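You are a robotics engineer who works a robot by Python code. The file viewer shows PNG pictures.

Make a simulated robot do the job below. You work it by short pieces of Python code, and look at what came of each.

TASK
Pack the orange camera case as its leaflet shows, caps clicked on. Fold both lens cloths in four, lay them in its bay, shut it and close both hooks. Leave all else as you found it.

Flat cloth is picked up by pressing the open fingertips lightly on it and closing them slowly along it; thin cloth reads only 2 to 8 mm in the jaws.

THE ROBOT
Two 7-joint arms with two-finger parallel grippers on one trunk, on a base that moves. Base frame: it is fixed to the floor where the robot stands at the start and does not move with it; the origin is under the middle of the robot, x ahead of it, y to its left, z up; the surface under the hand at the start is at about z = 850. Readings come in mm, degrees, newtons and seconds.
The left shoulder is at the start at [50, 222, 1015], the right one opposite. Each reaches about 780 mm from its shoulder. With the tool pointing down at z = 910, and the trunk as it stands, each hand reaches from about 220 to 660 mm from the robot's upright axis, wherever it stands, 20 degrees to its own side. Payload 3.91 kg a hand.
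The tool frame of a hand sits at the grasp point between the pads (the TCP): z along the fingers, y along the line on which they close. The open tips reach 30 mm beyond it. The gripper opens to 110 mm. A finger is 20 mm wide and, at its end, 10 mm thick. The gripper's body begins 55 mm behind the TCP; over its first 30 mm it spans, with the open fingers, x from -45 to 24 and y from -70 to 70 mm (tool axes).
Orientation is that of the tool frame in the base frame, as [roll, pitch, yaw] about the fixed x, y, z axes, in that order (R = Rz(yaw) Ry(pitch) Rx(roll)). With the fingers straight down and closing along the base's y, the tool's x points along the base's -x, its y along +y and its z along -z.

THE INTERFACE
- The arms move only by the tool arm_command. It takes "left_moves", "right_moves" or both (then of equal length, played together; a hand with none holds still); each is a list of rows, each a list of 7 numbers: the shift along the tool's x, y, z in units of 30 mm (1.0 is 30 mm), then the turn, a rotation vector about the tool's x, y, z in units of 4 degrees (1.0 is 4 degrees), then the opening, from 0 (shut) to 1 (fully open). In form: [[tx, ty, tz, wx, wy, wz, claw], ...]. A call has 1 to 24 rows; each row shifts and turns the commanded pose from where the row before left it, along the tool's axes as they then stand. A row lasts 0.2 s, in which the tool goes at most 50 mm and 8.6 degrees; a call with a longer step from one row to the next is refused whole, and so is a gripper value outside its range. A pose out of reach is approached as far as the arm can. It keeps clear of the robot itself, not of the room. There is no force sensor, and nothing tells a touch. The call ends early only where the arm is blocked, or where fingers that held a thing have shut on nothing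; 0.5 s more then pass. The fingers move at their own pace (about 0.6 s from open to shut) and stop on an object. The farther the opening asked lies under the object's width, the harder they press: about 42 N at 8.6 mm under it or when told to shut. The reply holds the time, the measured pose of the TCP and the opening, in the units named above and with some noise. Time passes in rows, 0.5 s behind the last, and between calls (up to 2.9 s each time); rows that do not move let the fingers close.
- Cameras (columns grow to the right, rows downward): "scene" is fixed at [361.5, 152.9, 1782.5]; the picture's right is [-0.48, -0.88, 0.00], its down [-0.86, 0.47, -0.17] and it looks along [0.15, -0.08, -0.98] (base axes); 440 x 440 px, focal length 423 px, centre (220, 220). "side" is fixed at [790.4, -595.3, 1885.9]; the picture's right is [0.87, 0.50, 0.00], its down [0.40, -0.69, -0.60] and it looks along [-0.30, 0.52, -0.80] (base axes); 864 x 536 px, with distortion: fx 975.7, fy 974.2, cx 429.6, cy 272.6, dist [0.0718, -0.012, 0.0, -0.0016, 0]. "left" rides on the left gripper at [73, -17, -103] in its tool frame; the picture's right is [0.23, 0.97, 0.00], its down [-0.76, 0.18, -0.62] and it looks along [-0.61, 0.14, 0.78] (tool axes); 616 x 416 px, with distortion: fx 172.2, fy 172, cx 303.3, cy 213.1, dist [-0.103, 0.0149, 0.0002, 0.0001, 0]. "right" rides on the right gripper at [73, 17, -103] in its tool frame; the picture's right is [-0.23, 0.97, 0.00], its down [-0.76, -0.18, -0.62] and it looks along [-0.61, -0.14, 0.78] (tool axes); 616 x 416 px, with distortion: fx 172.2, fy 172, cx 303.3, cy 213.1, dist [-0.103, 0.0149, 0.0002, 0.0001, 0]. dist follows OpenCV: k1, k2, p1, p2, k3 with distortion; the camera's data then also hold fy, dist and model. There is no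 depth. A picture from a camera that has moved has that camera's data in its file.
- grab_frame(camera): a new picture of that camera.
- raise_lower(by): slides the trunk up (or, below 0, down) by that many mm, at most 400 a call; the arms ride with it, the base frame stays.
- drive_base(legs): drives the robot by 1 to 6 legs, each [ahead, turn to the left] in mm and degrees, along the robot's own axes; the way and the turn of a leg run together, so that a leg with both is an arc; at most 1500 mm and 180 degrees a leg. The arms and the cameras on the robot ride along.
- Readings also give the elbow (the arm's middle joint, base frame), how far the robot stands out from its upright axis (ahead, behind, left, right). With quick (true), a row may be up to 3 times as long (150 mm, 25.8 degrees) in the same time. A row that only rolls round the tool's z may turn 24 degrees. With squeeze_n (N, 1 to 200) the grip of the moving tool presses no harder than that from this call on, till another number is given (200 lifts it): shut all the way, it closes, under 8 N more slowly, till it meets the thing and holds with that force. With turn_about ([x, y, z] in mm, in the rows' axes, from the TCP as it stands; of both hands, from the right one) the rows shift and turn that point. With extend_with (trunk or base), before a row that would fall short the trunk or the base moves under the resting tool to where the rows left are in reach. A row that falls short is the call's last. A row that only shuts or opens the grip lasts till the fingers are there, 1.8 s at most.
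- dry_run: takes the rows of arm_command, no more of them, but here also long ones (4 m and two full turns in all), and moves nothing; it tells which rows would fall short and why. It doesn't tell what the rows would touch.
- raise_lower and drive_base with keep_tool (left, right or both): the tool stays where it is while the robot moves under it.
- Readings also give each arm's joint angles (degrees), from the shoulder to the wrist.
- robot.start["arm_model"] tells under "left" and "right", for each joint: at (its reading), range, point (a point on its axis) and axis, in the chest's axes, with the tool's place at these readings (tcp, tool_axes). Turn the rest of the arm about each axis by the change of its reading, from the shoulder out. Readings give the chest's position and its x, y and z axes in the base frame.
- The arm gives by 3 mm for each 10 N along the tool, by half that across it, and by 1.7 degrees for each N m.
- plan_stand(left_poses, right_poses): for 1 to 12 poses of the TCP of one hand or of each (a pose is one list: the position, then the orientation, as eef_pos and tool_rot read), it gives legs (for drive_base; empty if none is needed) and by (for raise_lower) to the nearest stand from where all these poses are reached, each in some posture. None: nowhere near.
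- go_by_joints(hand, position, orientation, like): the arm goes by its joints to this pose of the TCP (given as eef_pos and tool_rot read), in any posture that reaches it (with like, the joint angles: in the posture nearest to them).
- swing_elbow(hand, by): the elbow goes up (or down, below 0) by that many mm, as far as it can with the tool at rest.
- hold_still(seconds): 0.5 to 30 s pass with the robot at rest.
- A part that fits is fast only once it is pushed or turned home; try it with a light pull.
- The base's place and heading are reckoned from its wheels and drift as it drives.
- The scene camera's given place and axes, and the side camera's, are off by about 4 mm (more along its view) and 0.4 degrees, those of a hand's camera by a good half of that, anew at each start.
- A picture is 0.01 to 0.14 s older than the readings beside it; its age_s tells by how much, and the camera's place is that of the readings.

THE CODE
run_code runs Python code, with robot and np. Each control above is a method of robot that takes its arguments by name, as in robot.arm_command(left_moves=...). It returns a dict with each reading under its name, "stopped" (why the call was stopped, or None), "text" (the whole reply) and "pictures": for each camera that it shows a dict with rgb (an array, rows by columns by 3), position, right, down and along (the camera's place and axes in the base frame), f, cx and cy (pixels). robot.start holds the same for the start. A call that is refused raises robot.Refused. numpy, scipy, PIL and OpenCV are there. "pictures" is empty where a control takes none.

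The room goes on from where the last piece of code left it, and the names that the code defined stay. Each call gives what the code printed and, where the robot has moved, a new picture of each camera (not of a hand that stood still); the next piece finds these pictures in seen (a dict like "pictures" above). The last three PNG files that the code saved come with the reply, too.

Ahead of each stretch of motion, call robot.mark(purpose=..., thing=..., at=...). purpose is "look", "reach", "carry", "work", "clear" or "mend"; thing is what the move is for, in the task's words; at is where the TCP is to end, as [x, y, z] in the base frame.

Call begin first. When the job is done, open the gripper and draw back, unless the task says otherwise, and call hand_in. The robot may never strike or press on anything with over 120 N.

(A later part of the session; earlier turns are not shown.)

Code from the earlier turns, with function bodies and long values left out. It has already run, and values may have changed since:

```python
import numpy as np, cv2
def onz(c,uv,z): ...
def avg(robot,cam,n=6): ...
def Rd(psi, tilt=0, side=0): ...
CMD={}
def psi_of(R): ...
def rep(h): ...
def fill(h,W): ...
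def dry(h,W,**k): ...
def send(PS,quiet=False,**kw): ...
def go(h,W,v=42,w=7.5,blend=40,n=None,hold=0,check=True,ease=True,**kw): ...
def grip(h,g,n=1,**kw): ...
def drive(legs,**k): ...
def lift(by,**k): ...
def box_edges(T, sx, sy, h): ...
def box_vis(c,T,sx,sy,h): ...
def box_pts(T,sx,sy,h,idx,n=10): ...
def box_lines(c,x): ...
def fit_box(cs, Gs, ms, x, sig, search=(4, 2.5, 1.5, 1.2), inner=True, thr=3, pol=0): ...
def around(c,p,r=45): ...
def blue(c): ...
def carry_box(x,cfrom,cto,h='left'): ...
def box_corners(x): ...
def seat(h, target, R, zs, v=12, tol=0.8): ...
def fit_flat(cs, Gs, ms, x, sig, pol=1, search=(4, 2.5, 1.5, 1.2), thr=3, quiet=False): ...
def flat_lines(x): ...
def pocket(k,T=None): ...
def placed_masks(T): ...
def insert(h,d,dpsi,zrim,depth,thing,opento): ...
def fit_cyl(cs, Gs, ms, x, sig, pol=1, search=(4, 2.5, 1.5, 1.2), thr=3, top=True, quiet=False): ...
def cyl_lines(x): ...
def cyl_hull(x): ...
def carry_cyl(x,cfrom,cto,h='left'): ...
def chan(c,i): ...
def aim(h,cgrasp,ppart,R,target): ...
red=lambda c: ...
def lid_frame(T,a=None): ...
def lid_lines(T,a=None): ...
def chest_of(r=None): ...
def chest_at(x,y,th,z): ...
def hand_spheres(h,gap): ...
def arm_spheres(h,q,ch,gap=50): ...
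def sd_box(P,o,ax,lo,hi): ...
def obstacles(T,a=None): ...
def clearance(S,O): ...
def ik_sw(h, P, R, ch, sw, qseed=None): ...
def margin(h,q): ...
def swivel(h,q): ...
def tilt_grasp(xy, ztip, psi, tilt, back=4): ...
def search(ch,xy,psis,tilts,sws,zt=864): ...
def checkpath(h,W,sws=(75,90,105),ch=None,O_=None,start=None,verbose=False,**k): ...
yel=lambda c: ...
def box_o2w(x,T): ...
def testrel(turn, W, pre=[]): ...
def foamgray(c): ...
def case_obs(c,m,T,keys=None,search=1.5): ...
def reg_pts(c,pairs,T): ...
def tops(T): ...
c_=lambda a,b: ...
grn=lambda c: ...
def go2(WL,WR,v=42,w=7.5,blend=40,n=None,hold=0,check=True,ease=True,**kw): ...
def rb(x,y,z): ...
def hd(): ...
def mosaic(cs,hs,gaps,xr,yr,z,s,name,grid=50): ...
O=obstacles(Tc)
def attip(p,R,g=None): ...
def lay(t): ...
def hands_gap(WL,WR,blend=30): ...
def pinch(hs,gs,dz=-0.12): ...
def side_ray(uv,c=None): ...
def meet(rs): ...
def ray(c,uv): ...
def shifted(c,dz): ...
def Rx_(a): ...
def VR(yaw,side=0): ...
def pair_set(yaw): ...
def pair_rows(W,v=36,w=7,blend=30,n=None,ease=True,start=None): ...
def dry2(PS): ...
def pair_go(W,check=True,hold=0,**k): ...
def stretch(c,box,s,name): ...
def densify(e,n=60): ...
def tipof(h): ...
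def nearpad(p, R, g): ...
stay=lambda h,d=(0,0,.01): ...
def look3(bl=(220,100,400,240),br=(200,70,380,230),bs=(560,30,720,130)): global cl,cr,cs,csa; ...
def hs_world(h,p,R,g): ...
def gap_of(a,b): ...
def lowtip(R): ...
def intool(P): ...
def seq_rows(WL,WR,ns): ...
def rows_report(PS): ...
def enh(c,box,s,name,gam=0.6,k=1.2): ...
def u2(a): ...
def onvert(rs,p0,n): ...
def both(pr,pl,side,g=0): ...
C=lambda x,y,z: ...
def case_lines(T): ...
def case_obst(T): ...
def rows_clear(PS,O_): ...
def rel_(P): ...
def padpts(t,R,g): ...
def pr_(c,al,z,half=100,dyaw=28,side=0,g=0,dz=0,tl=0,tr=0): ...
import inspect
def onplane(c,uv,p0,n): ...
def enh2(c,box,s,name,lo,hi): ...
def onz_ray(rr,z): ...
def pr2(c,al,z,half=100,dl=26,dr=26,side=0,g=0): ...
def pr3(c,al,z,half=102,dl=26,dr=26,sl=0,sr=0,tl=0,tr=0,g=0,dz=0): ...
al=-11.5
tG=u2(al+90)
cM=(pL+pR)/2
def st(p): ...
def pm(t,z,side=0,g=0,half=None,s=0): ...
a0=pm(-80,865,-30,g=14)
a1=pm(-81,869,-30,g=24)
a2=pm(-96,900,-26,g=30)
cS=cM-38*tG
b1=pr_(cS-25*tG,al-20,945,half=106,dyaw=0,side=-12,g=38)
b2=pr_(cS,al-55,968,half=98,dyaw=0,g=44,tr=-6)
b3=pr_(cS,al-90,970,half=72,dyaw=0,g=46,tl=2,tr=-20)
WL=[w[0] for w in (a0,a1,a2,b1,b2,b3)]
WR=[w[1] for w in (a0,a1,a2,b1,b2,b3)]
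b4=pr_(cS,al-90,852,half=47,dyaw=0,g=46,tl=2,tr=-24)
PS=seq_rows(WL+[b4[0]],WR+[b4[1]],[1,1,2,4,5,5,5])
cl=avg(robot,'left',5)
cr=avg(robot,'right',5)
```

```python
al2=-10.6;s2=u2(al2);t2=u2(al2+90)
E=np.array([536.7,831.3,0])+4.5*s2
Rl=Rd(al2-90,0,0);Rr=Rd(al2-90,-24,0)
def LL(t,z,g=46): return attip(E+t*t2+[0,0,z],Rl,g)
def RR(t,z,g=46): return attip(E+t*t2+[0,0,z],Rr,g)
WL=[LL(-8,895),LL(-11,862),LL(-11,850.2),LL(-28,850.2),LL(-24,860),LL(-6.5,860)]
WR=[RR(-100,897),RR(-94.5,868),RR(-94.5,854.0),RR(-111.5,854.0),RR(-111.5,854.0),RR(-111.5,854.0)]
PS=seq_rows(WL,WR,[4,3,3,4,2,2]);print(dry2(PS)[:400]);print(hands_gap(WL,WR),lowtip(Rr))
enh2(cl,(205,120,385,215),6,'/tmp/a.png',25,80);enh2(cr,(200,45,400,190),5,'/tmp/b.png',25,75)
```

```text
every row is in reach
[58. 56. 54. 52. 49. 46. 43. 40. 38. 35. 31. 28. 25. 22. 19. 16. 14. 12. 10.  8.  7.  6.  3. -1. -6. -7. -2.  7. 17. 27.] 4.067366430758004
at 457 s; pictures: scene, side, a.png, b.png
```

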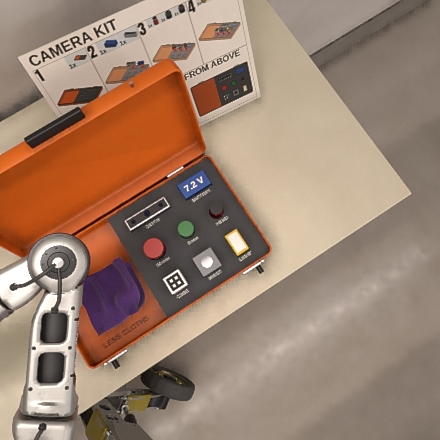

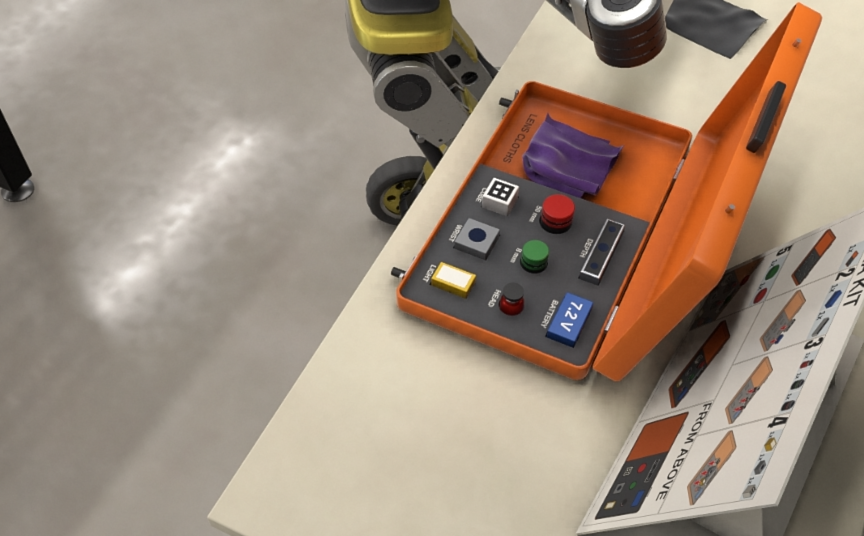

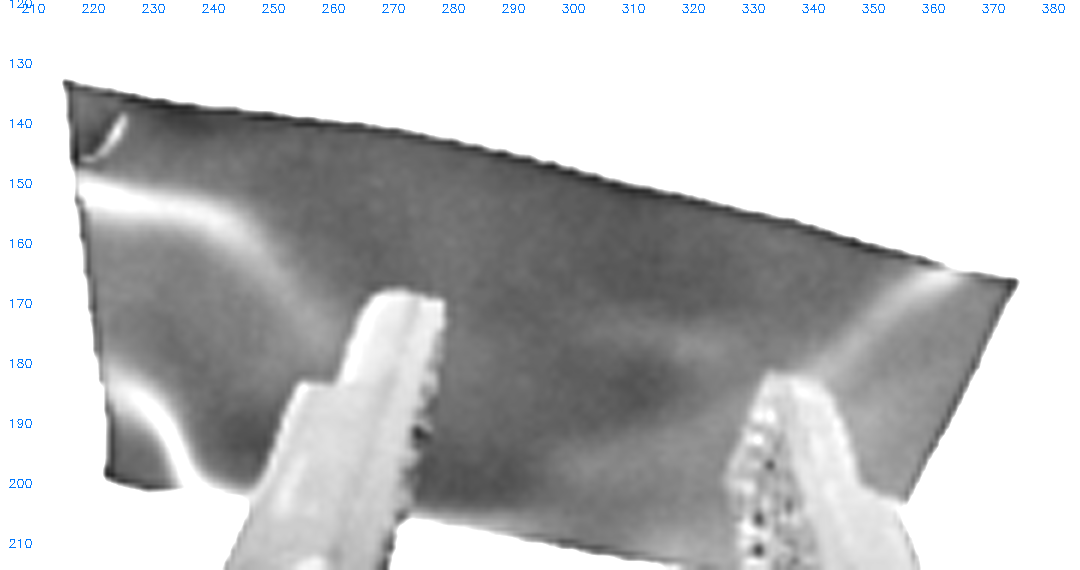

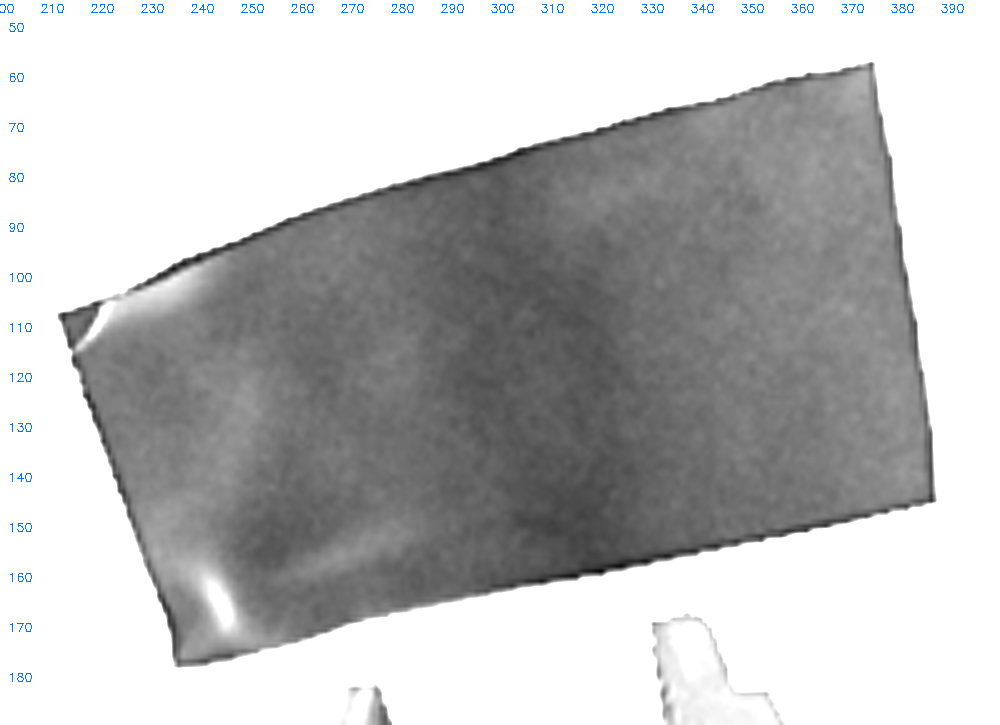

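```python
Rr=Rd(al2-90,-26,0)
WL=[LL(-8,895),LL(-11,862),LL(-11,850.2),LL(-30,850.2),LL(-27,864),LL(-7,872)]
WR=[RR(-101,897),RR(-95,868),RR(-95,854.3),RR(-114,854.3),RR(-114,854.3),RR(-114,854.3)]
PS=seq_rows(WL,WR,[4,3,3,5,2,2]);t_=dry2(PS);print(t_[:400])
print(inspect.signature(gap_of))
gs=[round(gap_of(a,b)) for a,b in zip(PS['left'],PS['right'])];print(gs)
if 'every row' in t_ and min(gs)>=14:
    robot.mark(purpose='reach',thing='grey lens cloth, top layer at the middle',at=[float(v) for v in WL[2][0]])
    r=send({h:PS[h][:10] for h in PS})
    robot.mark(purpose='work',thing='grey lens cloth, slide the top layer back',at=[float(v) for v in WL[3][0]])
    r=send({h:PS[h][10:] for h in PS})
    cl=avg(robot,'left',6);cr=avg(robot,'right',6)
    mosaic([cr,cl],['right','left'],[46,46],(370,700),(640,900),851,3.2,'/tmp/m.png',50)
    enh2(cl,(170,120,440,240),4,'/tmp/a.png',25,80);enh2(cr,(160,20,440,220),4,'/tmp/b.png',25,75)
```

```text
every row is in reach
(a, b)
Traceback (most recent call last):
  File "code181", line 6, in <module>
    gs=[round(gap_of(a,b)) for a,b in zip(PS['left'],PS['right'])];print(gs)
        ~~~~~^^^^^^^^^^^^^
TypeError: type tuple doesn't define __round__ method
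at 457 s; pictures: scene, side
```

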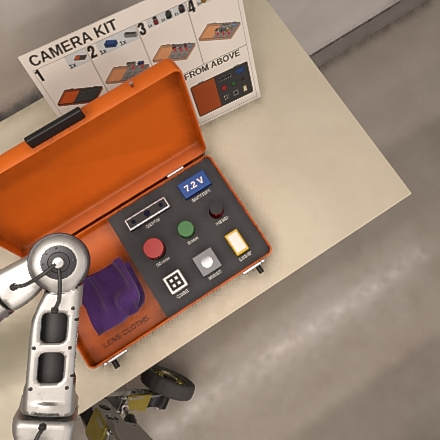

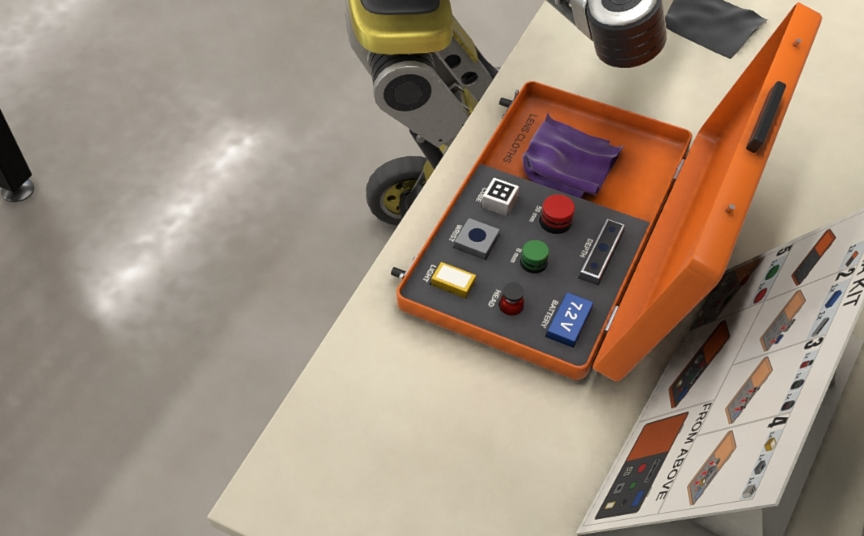

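```python
gs=[gap_of(a,b) for a,b in zip(PS['left'],PS['right'])];print(gs[0],gs[9]);gs=[round(g[0]) for g in gs];print(gs)
if min(gs)>=14:
    robot.mark(purpose='reach',thing='grey lens cloth, top layer at the middle',at=[float(v) for v in WL[2][0]])
    r=send({h:PS[h][:10] for h in PS})
    robot.mark(purpose='work',thing='grey lens cloth, slide the top layer back',at=[float(v) for v in WL[3][0]])
    r=send({h:PS[h][10:] for h in PS})
    cl=avg(robot,'left',6);cr=avg(robot,'right',6)
    mosaic([cr,cl],['right','left'],[46,46],(370,700),(640,900),851,3.2,'/tmp/m.png',50)
    enh2(cl,(170,120,440,240),4,'/tmp/a.png',25,80);enh2(cr,(160,20,440,220),4,'/tmp/b.png',25,75)
```

```text
(50, 21, 25) (13, 22, 25)
[50, 41, 31, 22, 19, 16, 14, 14, 13, 13, 13, 13, 13, 13, 13, 14, 15, 23, 30]
at 457 s; pictures: none, as the robot has not moved
```

```python
Rr=Rd(al2-90,-28.5,0);zr=849.9+lowtip(Rr)
WR=[RR(-101,897),RR(-95,868),RR(-95,zr),RR(-114,zr),RR(-114,zr),RR(-114,zr)]
PS=seq_rows(WL,WR,[4,3,3,5,2,2]);t_=dry2(PS);print(t_[:400])
gs=[round(gap_of(a,b)[0]) for a,b in zip(PS['left'],PS['right'])];print(gs)
if min(gs)>=16 and 'every row' in t_:
    robot.mark(purpose='reach',thing='grey lens cloth, top layer at the middle',at=[float(v) for v in WL[2][0]])
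    r=send({h:PS[h][:10] for h in PS})
    robot.mark(purpose='work',thing='grey lens cloth, slide the top layer back',at=[float(v) for v in WL[3][0]])
    r=send({h:PS[h][10:] for h in PS})
    cl=avg(robot,'left',6);cr=avg(robot,'right',6)
    mosaic([cr,cl],['right','left'],[46,46],(370,700),(640,900),851,3.2,'/tmp/m.png',50)
    enh2(cl,(170,120,440,240),4,'/tmp/a.png',25,80);enh2(cr,(160,20,440,220),4,'/tmp/b.png',25,75)
```

```text
every row is in reach
[51, 44, 36, 28, 26, 23, 20, 20, 20, 20, 20, 20, 20, 20, 20, 21, 22, 29, 37]
left t 459.1 pos [539.2 819.4 882.4] d [ 0.1  -0.26  2.2 ] dang 0.32 psi -100.6 gap 45.9 q [ 87  -9 -92  68  88 -87 -60] elbow [ 308.  990. 1088.] chest z 1106.2 
right t 459.1 pos [520.1 723.9 882.7] d [-0.91  0.88  1.66] dang 0.20 psi -100.7 gap 45.9 q [  88   73 -103  140 -116   56   31] elbow [ 556.  356. 1099.] chest z 1106.2 
left t 461.3 pos [539.5 823.9 903.4] d [-0.34  0.31  1.4 ] dang 0.30 psi -100.5 gap 45.9 q [ 88  -9 -90  68  89 -89 -61] elbow [ 306.  993. 1097.] chest z 1106.0 
right t 461.3 pos [516.7 705.5 882.7] d [-0.82  1.15  1.66] dang 0.17 psi -100.7 gap 45.9 q [  88   78 -103  142 -116   55   28] elbow [ 541.  335. 1099.] chest z 1106.0
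at 461 s; pictures: scene, right, left, side, m.png, a.png, b.png
```

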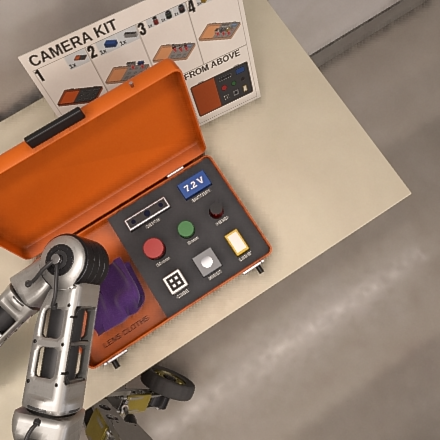

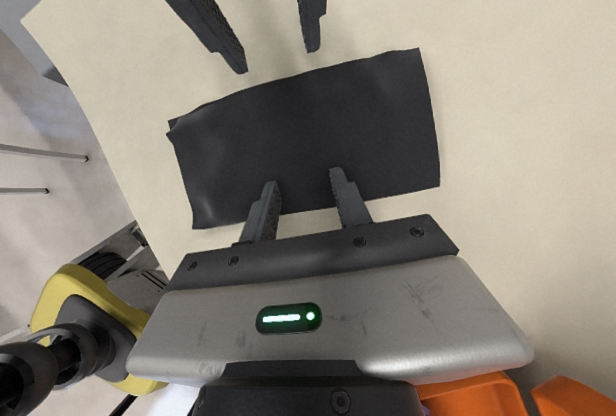

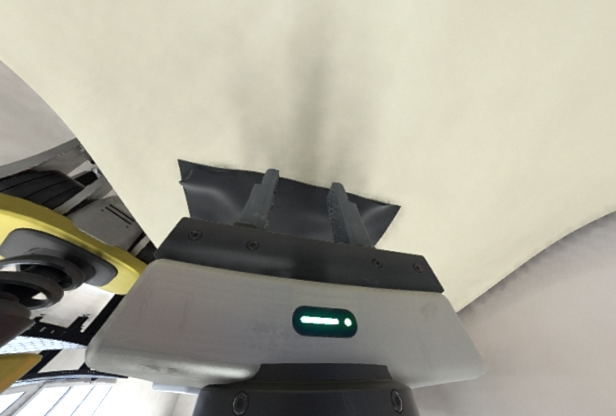

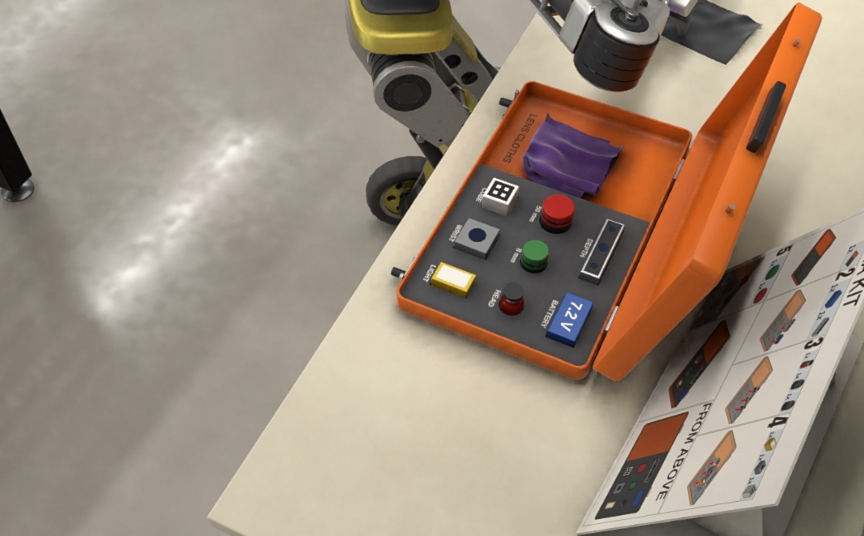

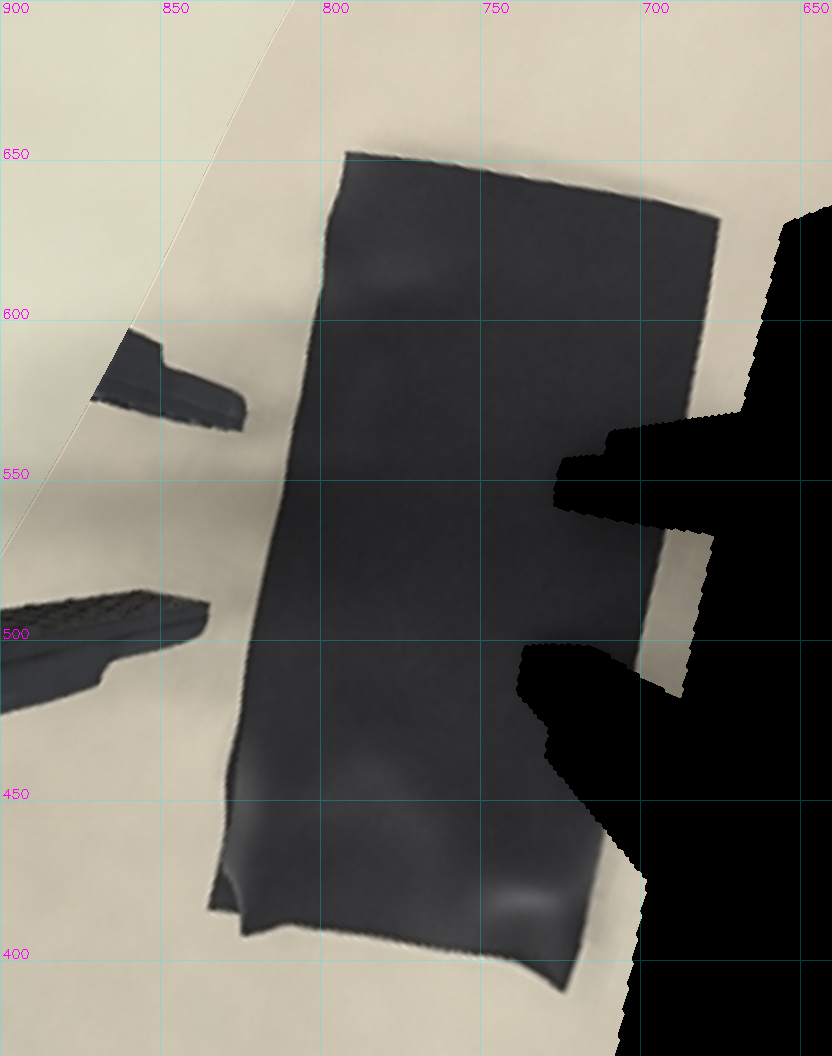

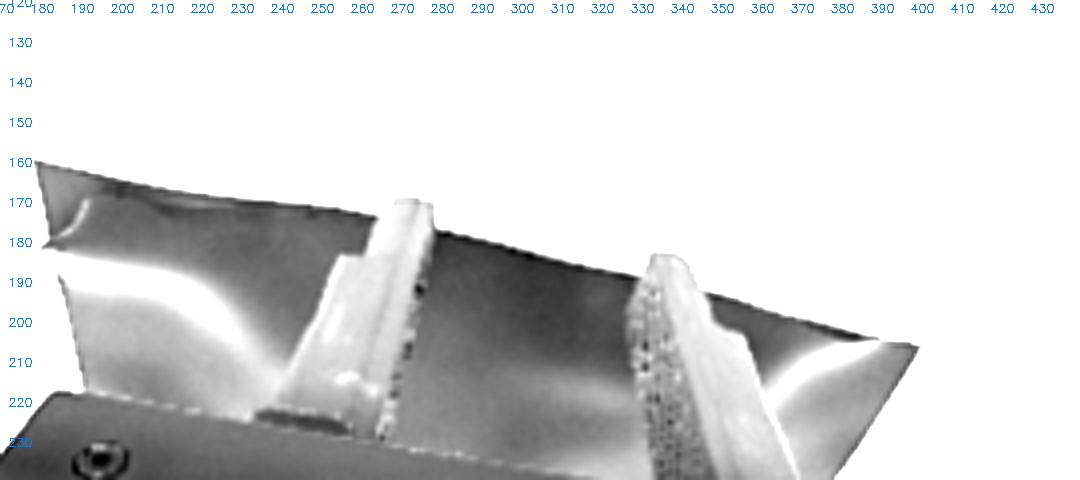

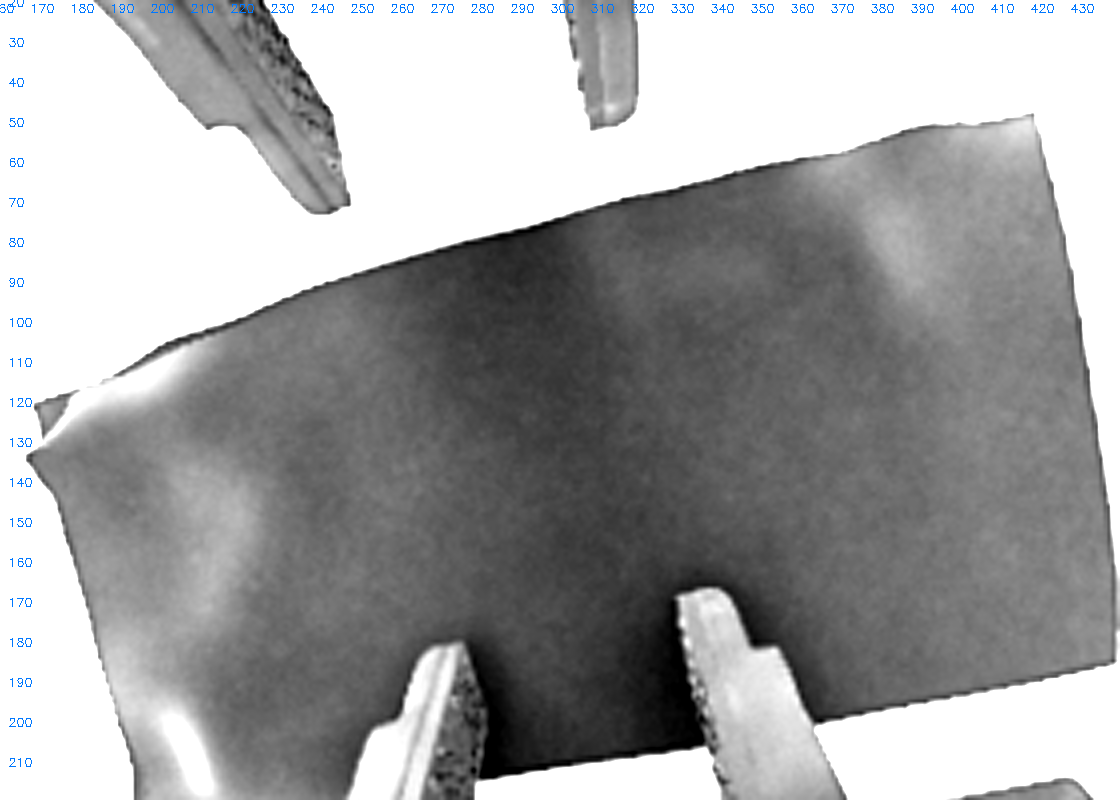

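```python
zr2=848.7+lowtip(Rr)
WR=[RR(-116,zr+5),RR(-119,zr+3),RR(-119,zr2)]
WL=[LL(-14,874),LL(-20,876),LL(-26,878)]
PS=seq_rows(WL,WR,[1,1,2]);t_=dry2(PS);print(t_[:300],[round(gap_of(a,b)[0]) for a,b in zip(PS['left'],PS['right'])])
```

```text
every row is in reach [33, 29, 25, 22]
at 461 s; pictures: scene, side
```

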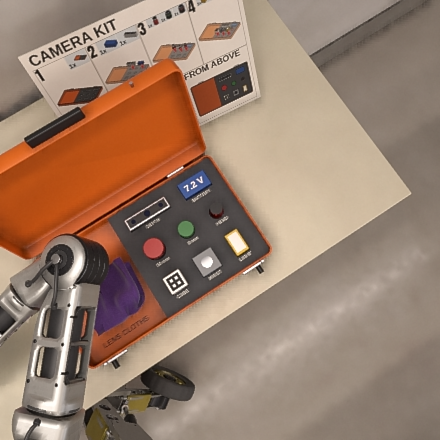

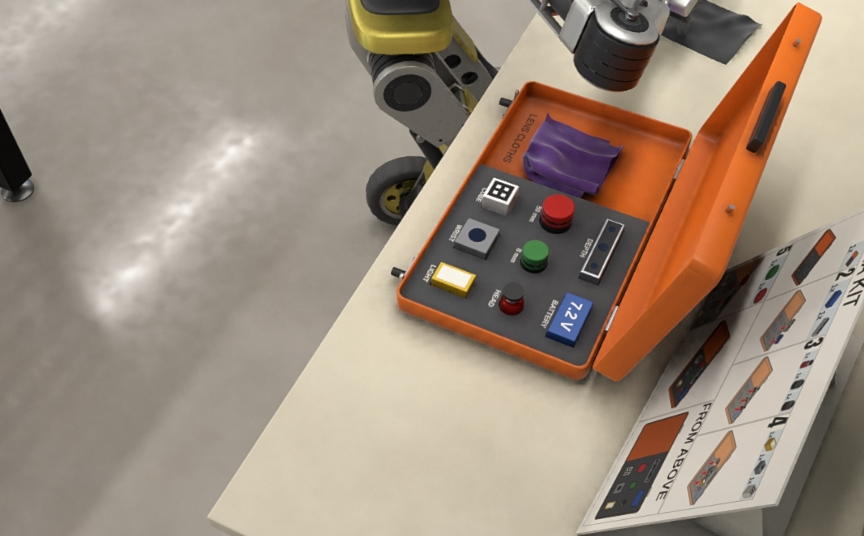

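```python
robot.mark(purpose='work',thing='grey lens cloth, pinch the crease at the middle',at=[float(v) for v in WR[-1][0]])
r=send(PS)
r=pinch(('right',),[42,38,34,29,24,18,12,0],dz=-0.05)
cl=avg(robot,'left',6);cr=avg(robot,'right',6)
mosaic([cr,cl],['right','left'],[4,46],(370,700),(640,900),851,3.2,'/tmp/m.png',50)
enh(cl,(170,120,440,240),4,'/tmp/a.png');enh(cr,(160,20,440,220),4,'/tmp/b.png')
```

```text
left t 462.3 pos [535.7 805.2 909. ] d [-0.64  0.28  1.  ] dang 0.24 psi -100.5 gap 45.9 q [ 89 -10 -90  69  89 -90 -58] elbow [ 310.  985. 1100.] chest z 1106.1 
right t 462.3 pos [516.2 700.1 882.6] d [-0.4   0.67  2.76] dang 0.17 psi -100.7 gap 45.9 q [  88   79 -103  143 -116   55   27] elbow [ 537.  329. 1099.] chest z 1106.1 
right t 474.9 pos [516.2 700.3 882.6] d [-0.4   0.87  3.16] dang 0.17 psi -100.5 gap 3.0 q [  88   79 -103  142 -115   55   27] elbow [ 537.  329. 1098.] chest z 1106.0
at 475 s; pictures: scene, right, left, side, m.png, a.png, b.png
```

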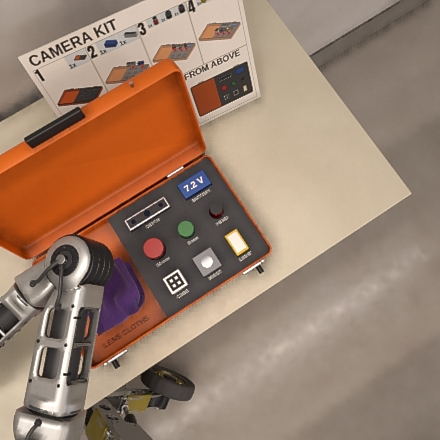

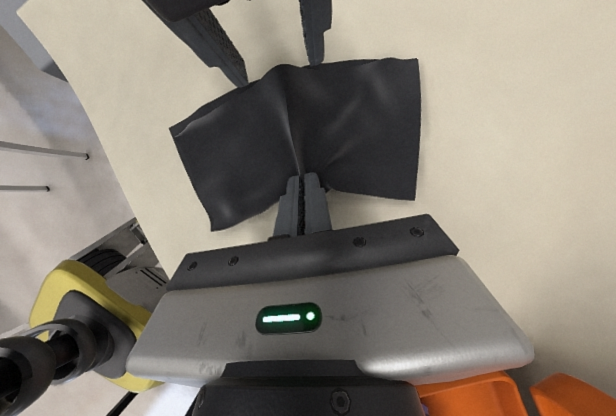

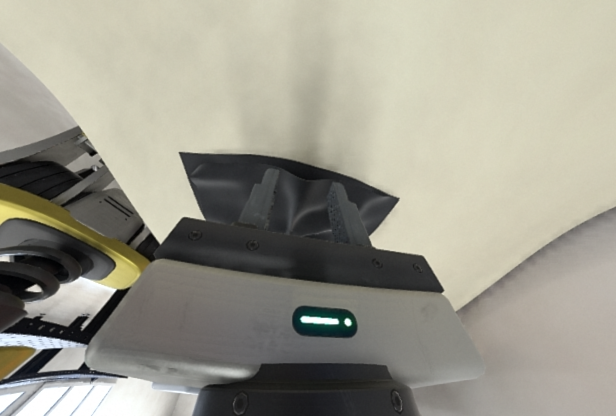

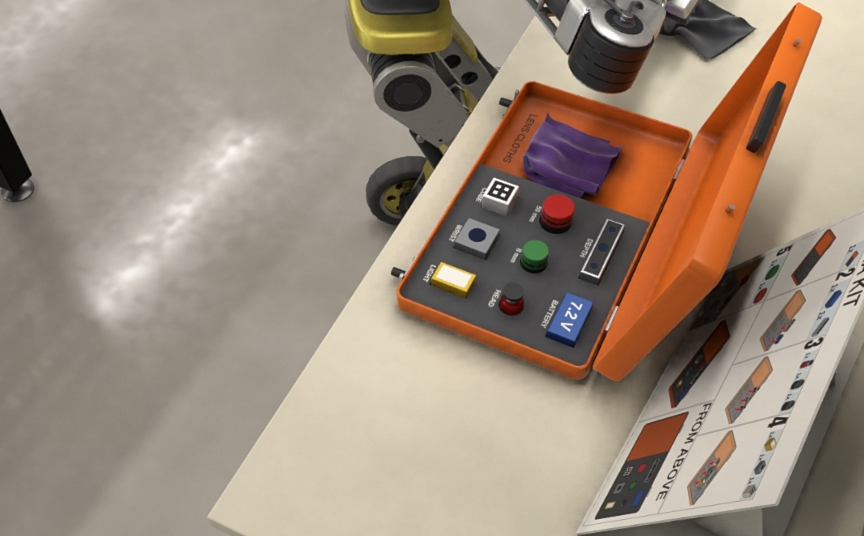

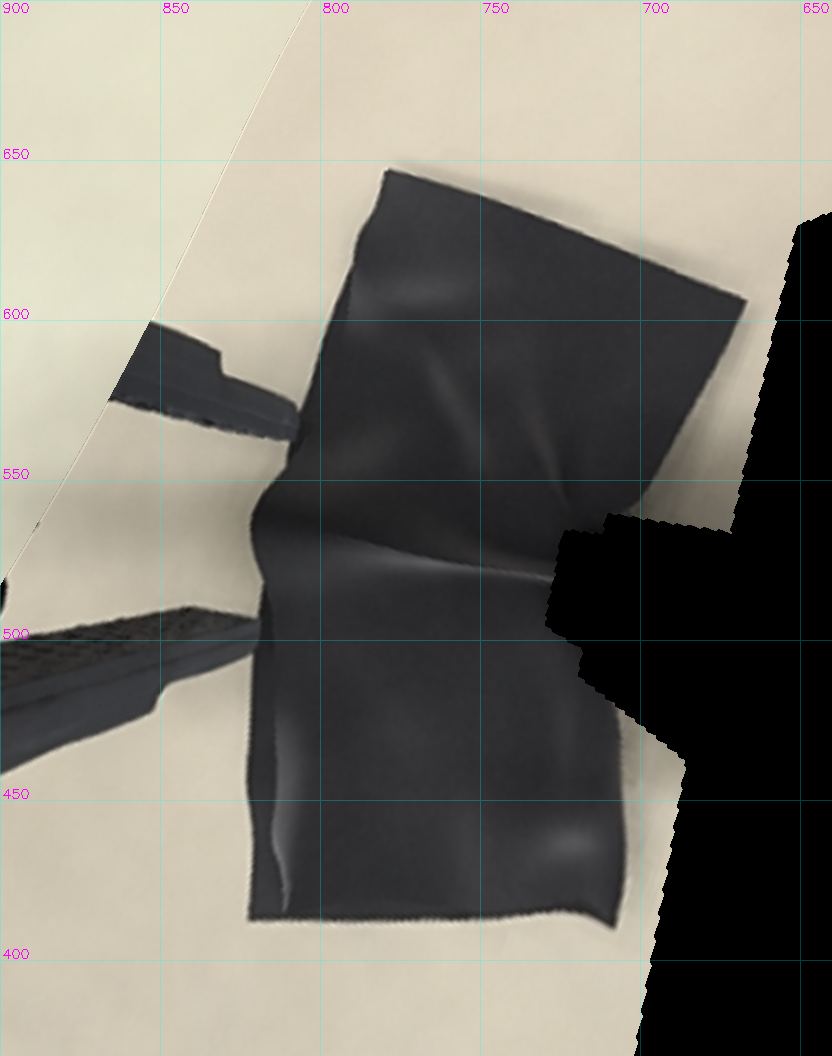

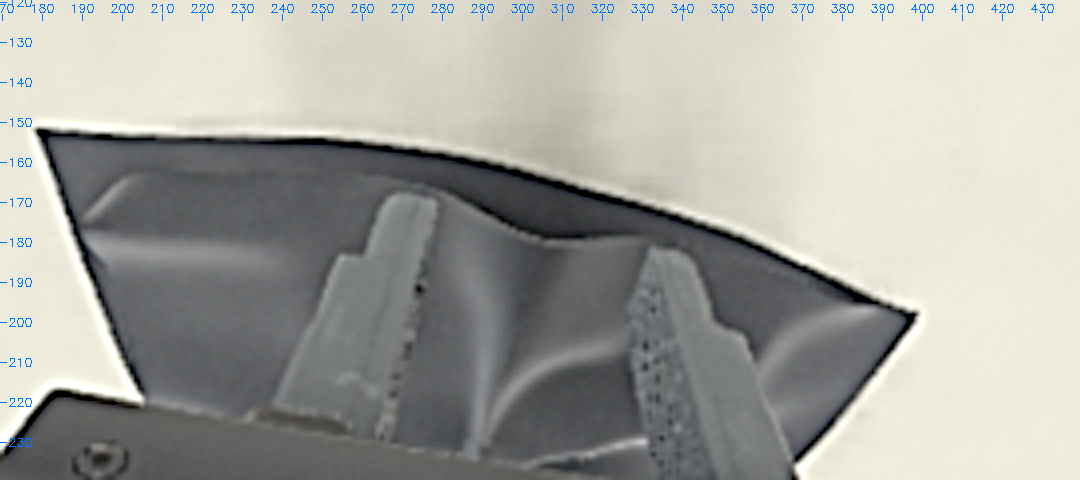

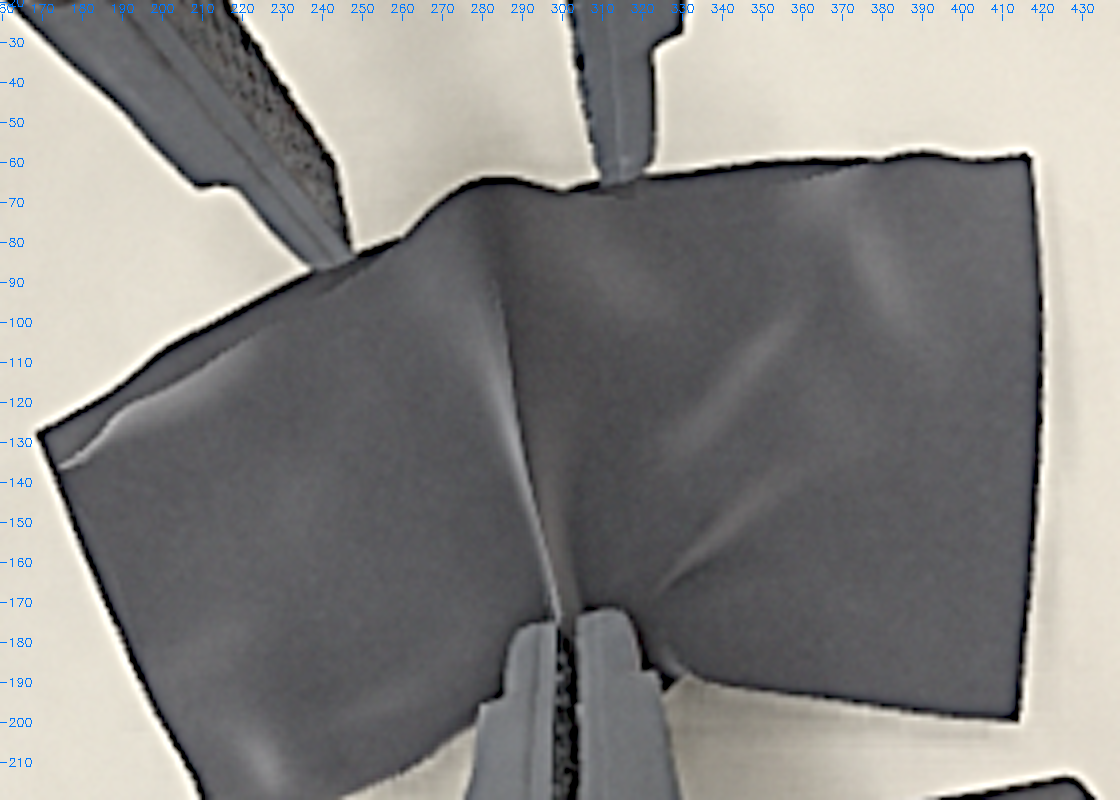

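```python
def st2(p): d=np.array(p)-E;return np.round([d@s2,d@t2,p[2]],1)
cl=avg(robot,'left',10);cr=avg(robot,'right',10)
g=cl['rgb'].astype(float).mean(2)
low=[]
for u in range(190,395,10):
    col=g[140:215,u];th=(col[:3].mean()+55)/2;i=np.argmax(col<th);v=140+i-1+(col[i-1]-th)/(col[i-1]-col[i]);low.append(st2(onz(cl,(u,v),850.7))[:2].tolist())
print(low)
for uv in [(230,162),(260,163.5),(275,167),(290,173),(305,179),(328,179)]:
    print(uv,[st2(onz(cl,uv,z)).tolist() for z in (852,860,868)])
for uv in [(225,103),(240,94),(258,82),(280,64),(300,68),(318,67),(360,66)]:
    print('r',uv,[st2(onz(cr,uv,z)).tolist() for z in (852,860,868)])
enh2(cl,(220,145,380,225),7,'/tmp/a.png',30,85);enh2(cr,(210,50,390,120),6,'/tmp/b.png',30,70)
print(st2(tipof('left')),st2(tipof('right')))
```

```text
[[-114.6, -28.8], [-104.3, -27.4], [-94.3, -25.8], [-84.3, -24.0], [-74.6, -22.0], [-64.9, -20.2], [-55.4, -18.3], [-45.9, -17.1], [-36.4, -16.2], [-26.8, -15.4], [-17.2, -15.0], [-7.3, -15.2], [2.8, -15.6], [13.2, -16.6], [23.6, -16.6], [34.7, -17.9], [46.0, -18.8], [58.1, -20.6], [71.3, -23.6], [84.4, -25.4], [98.9, -28.4]]
(230, 162) [[-74.2, -30.4, 852.0], [-71.4, -26.5, 860.0], [-68.5, -22.6, 868.0]]
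(260, 163.5) [[-44.9, -25.7, 852.0], [-43.5, -22.0, 860.0], [-42.1, -18.3, 868.0]]
(275, 167) [[-30.0, -26.1, 852.0], [-29.4, -22.4, 860.0], [-28.8, -18.7, 868.0]]
(290, 173) [[-14.4, -29.1, 852.0], [-14.6, -25.3, 860.0], [-14.8, -21.4, 868.0]]
(305, 179) [[1.8, -32.2, 852.0], [0.8, -28.2, 860.0], [-0.2, -24.2, 868.0]]
(328, 179) [[24.7, -26.7, 852.0], [22.5, -22.9, 860.0], [20.4, -19.2, 868.0]]
r (225, 103) [[-57.1, -28.6, 852.0], [-53.3, -33.2, 860.0], [-49.5, -37.7, 868.0]]
r (240, 94) [[-41.0, -25.1, 852.0], [-38.0, -29.9, 860.0], [-35.1, -34.6, 868.0]]
r (258, 82) [[-22.4, -19.8, 852.0], [-20.4, -24.8, 860.0], [-18.4, -29.8, 868.0]]
r (280, 64) [[-0.0, -10.1, 852.0], [0.8, -15.6, 860.0], [1.7, -21.1, 868.0]]
r (300, 68) [[16.1, -18.4, 852.0], [16.2, -23.5, 860.0], [16.2, -28.6, 868.0]]
r (318, 67) [[31.1, -21.6, 852.0], [30.4, -26.5, 860.0], [29.7, -31.4, 868.0]]
r (360, 66) [[65.4, -28.9, 852.0], [62.9, -33.4, 860.0], [60.4, -37.9, 868.0]]
[  0. -26. 878.] [   0.  -119.   853.1]
at 475 s; pictures: a.png, b.png
```

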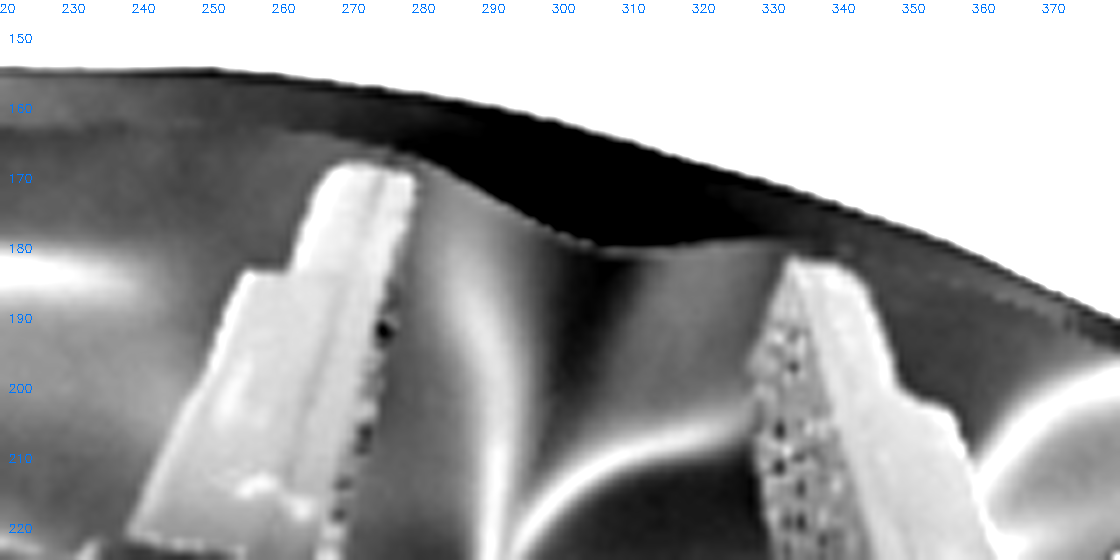

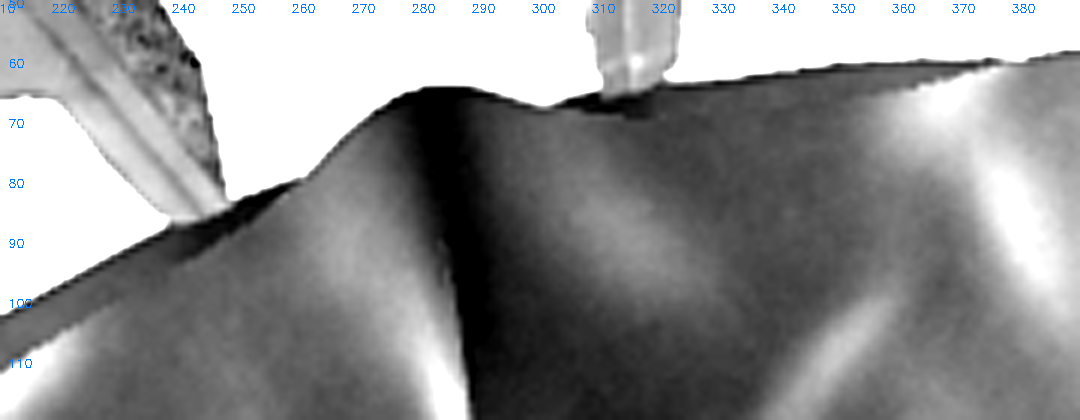

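```python
Rl=Rd(al2-90-1.5,20,0);zl=849.3+lowtip(Rl);print(lowtip(Rl),Rl[:,2]@t2)
def LL(t,z,g=46,s=0.5): return attip(E+t*t2+s*s2+[0,0,z],Rl,g)
robot.mark(purpose='reach',thing='grey lens cloth, lower layer at the middle',at=[float(v) for v in LL(-29.3,zl)[0]])
Wl=[LL(-28,868,48),LL(-29.3,zl+5,48),LL(-29.3,zl,48)]
PS=seq_rows(Wl,[CMD['right']]*3,[3,2,2]);t_=dry2(PS);print(t_[:200])
r=send({'left':PS['left']})
cl=avg(robot,'left',5);cr=avg(robot,'right',5)
enh(cl,(220,125,400,235),6,'/tmp/a.png');enh(cr,(200,30,390,130),6,'/tmp/b.png')
```

```text
3.420201433256688 -0.34190294156469464
every row is in reach
left t 476.6 pos [538.1 812.  883.1] d [-0.28  0.39  2.19] dang 0.14 psi -102.1 gap 45.9 q [ 80  -5 -84  64  98 -85 -72] elbow [ 295. 1008. 1058.] chest z 1106.0
at 477 s; pictures: scene, left, side, a.png, b.png
```

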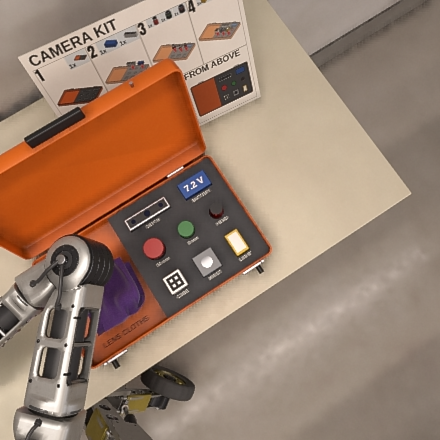

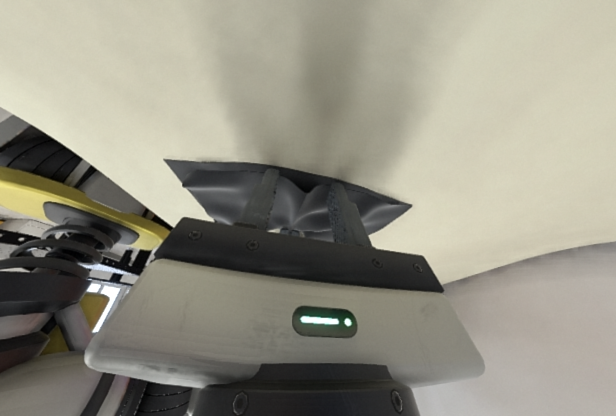

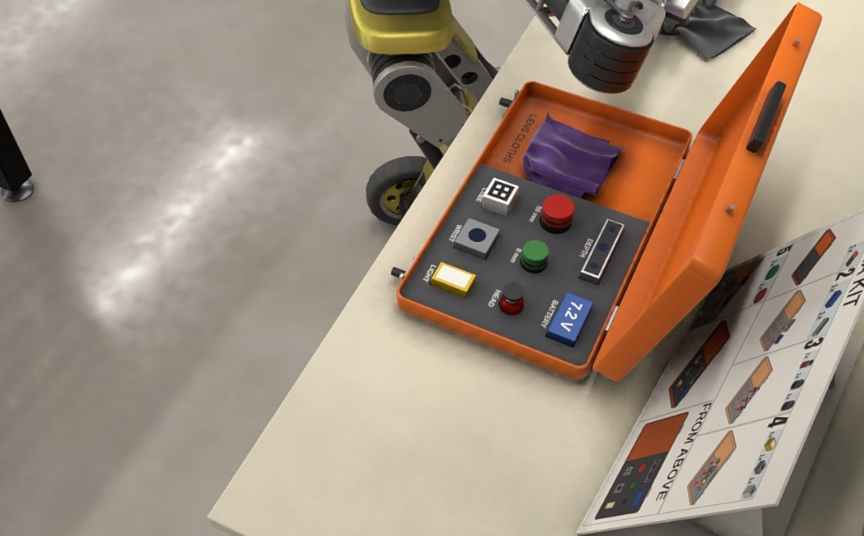

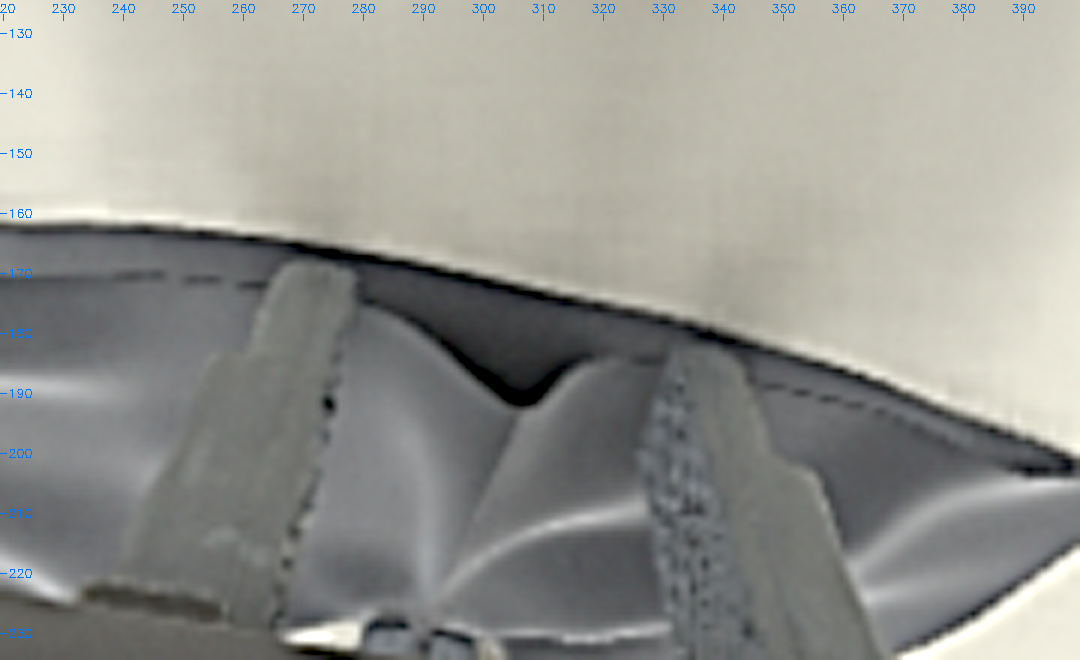

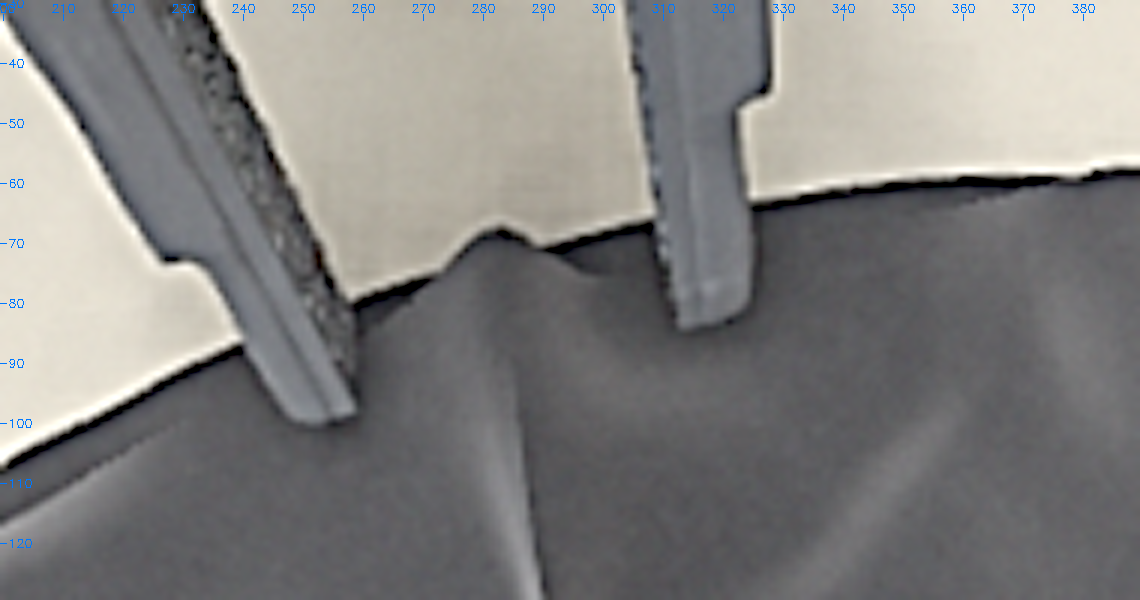

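```python
robot.mark(purpose='work',thing='grey lens cloth, pinch both layers at the open edge',at=[float(v) for v in CMD['left'][0]])
p0,R0,_=CMD['left'];gs_=[46,42,38,34,29,24,18,12,0]
r=send({'left':[(p0+[0,0,-0.6-0.05*i],R0,g) for i,g in enumerate(gs_)]})
cl=avg(robot,'left',5);cr=avg(robot,'right',5)
enh(cl,(170,125,430,245),4,'/tmp/a.png');enh(cr,(160,30,440,230),4,'/tmp/b.png')
mosaic([cr,cl],['right','left'],[4,4],(370,700),(640,900),851,3.2,'/tmp/m.png',50)
```

```text
left t 480.3 pos [538.  811.9 883.1] d [-0.38  0.29  3.19] dang 0.15 psi -102.2 gap 2.4 q [ 80  -5 -84  64  97 -85 -72] elbow [ 295. 1007. 1058.] chest z 1106.0
at 480 s; pictures: scene, left, side, a.png, b.png, m.png
```

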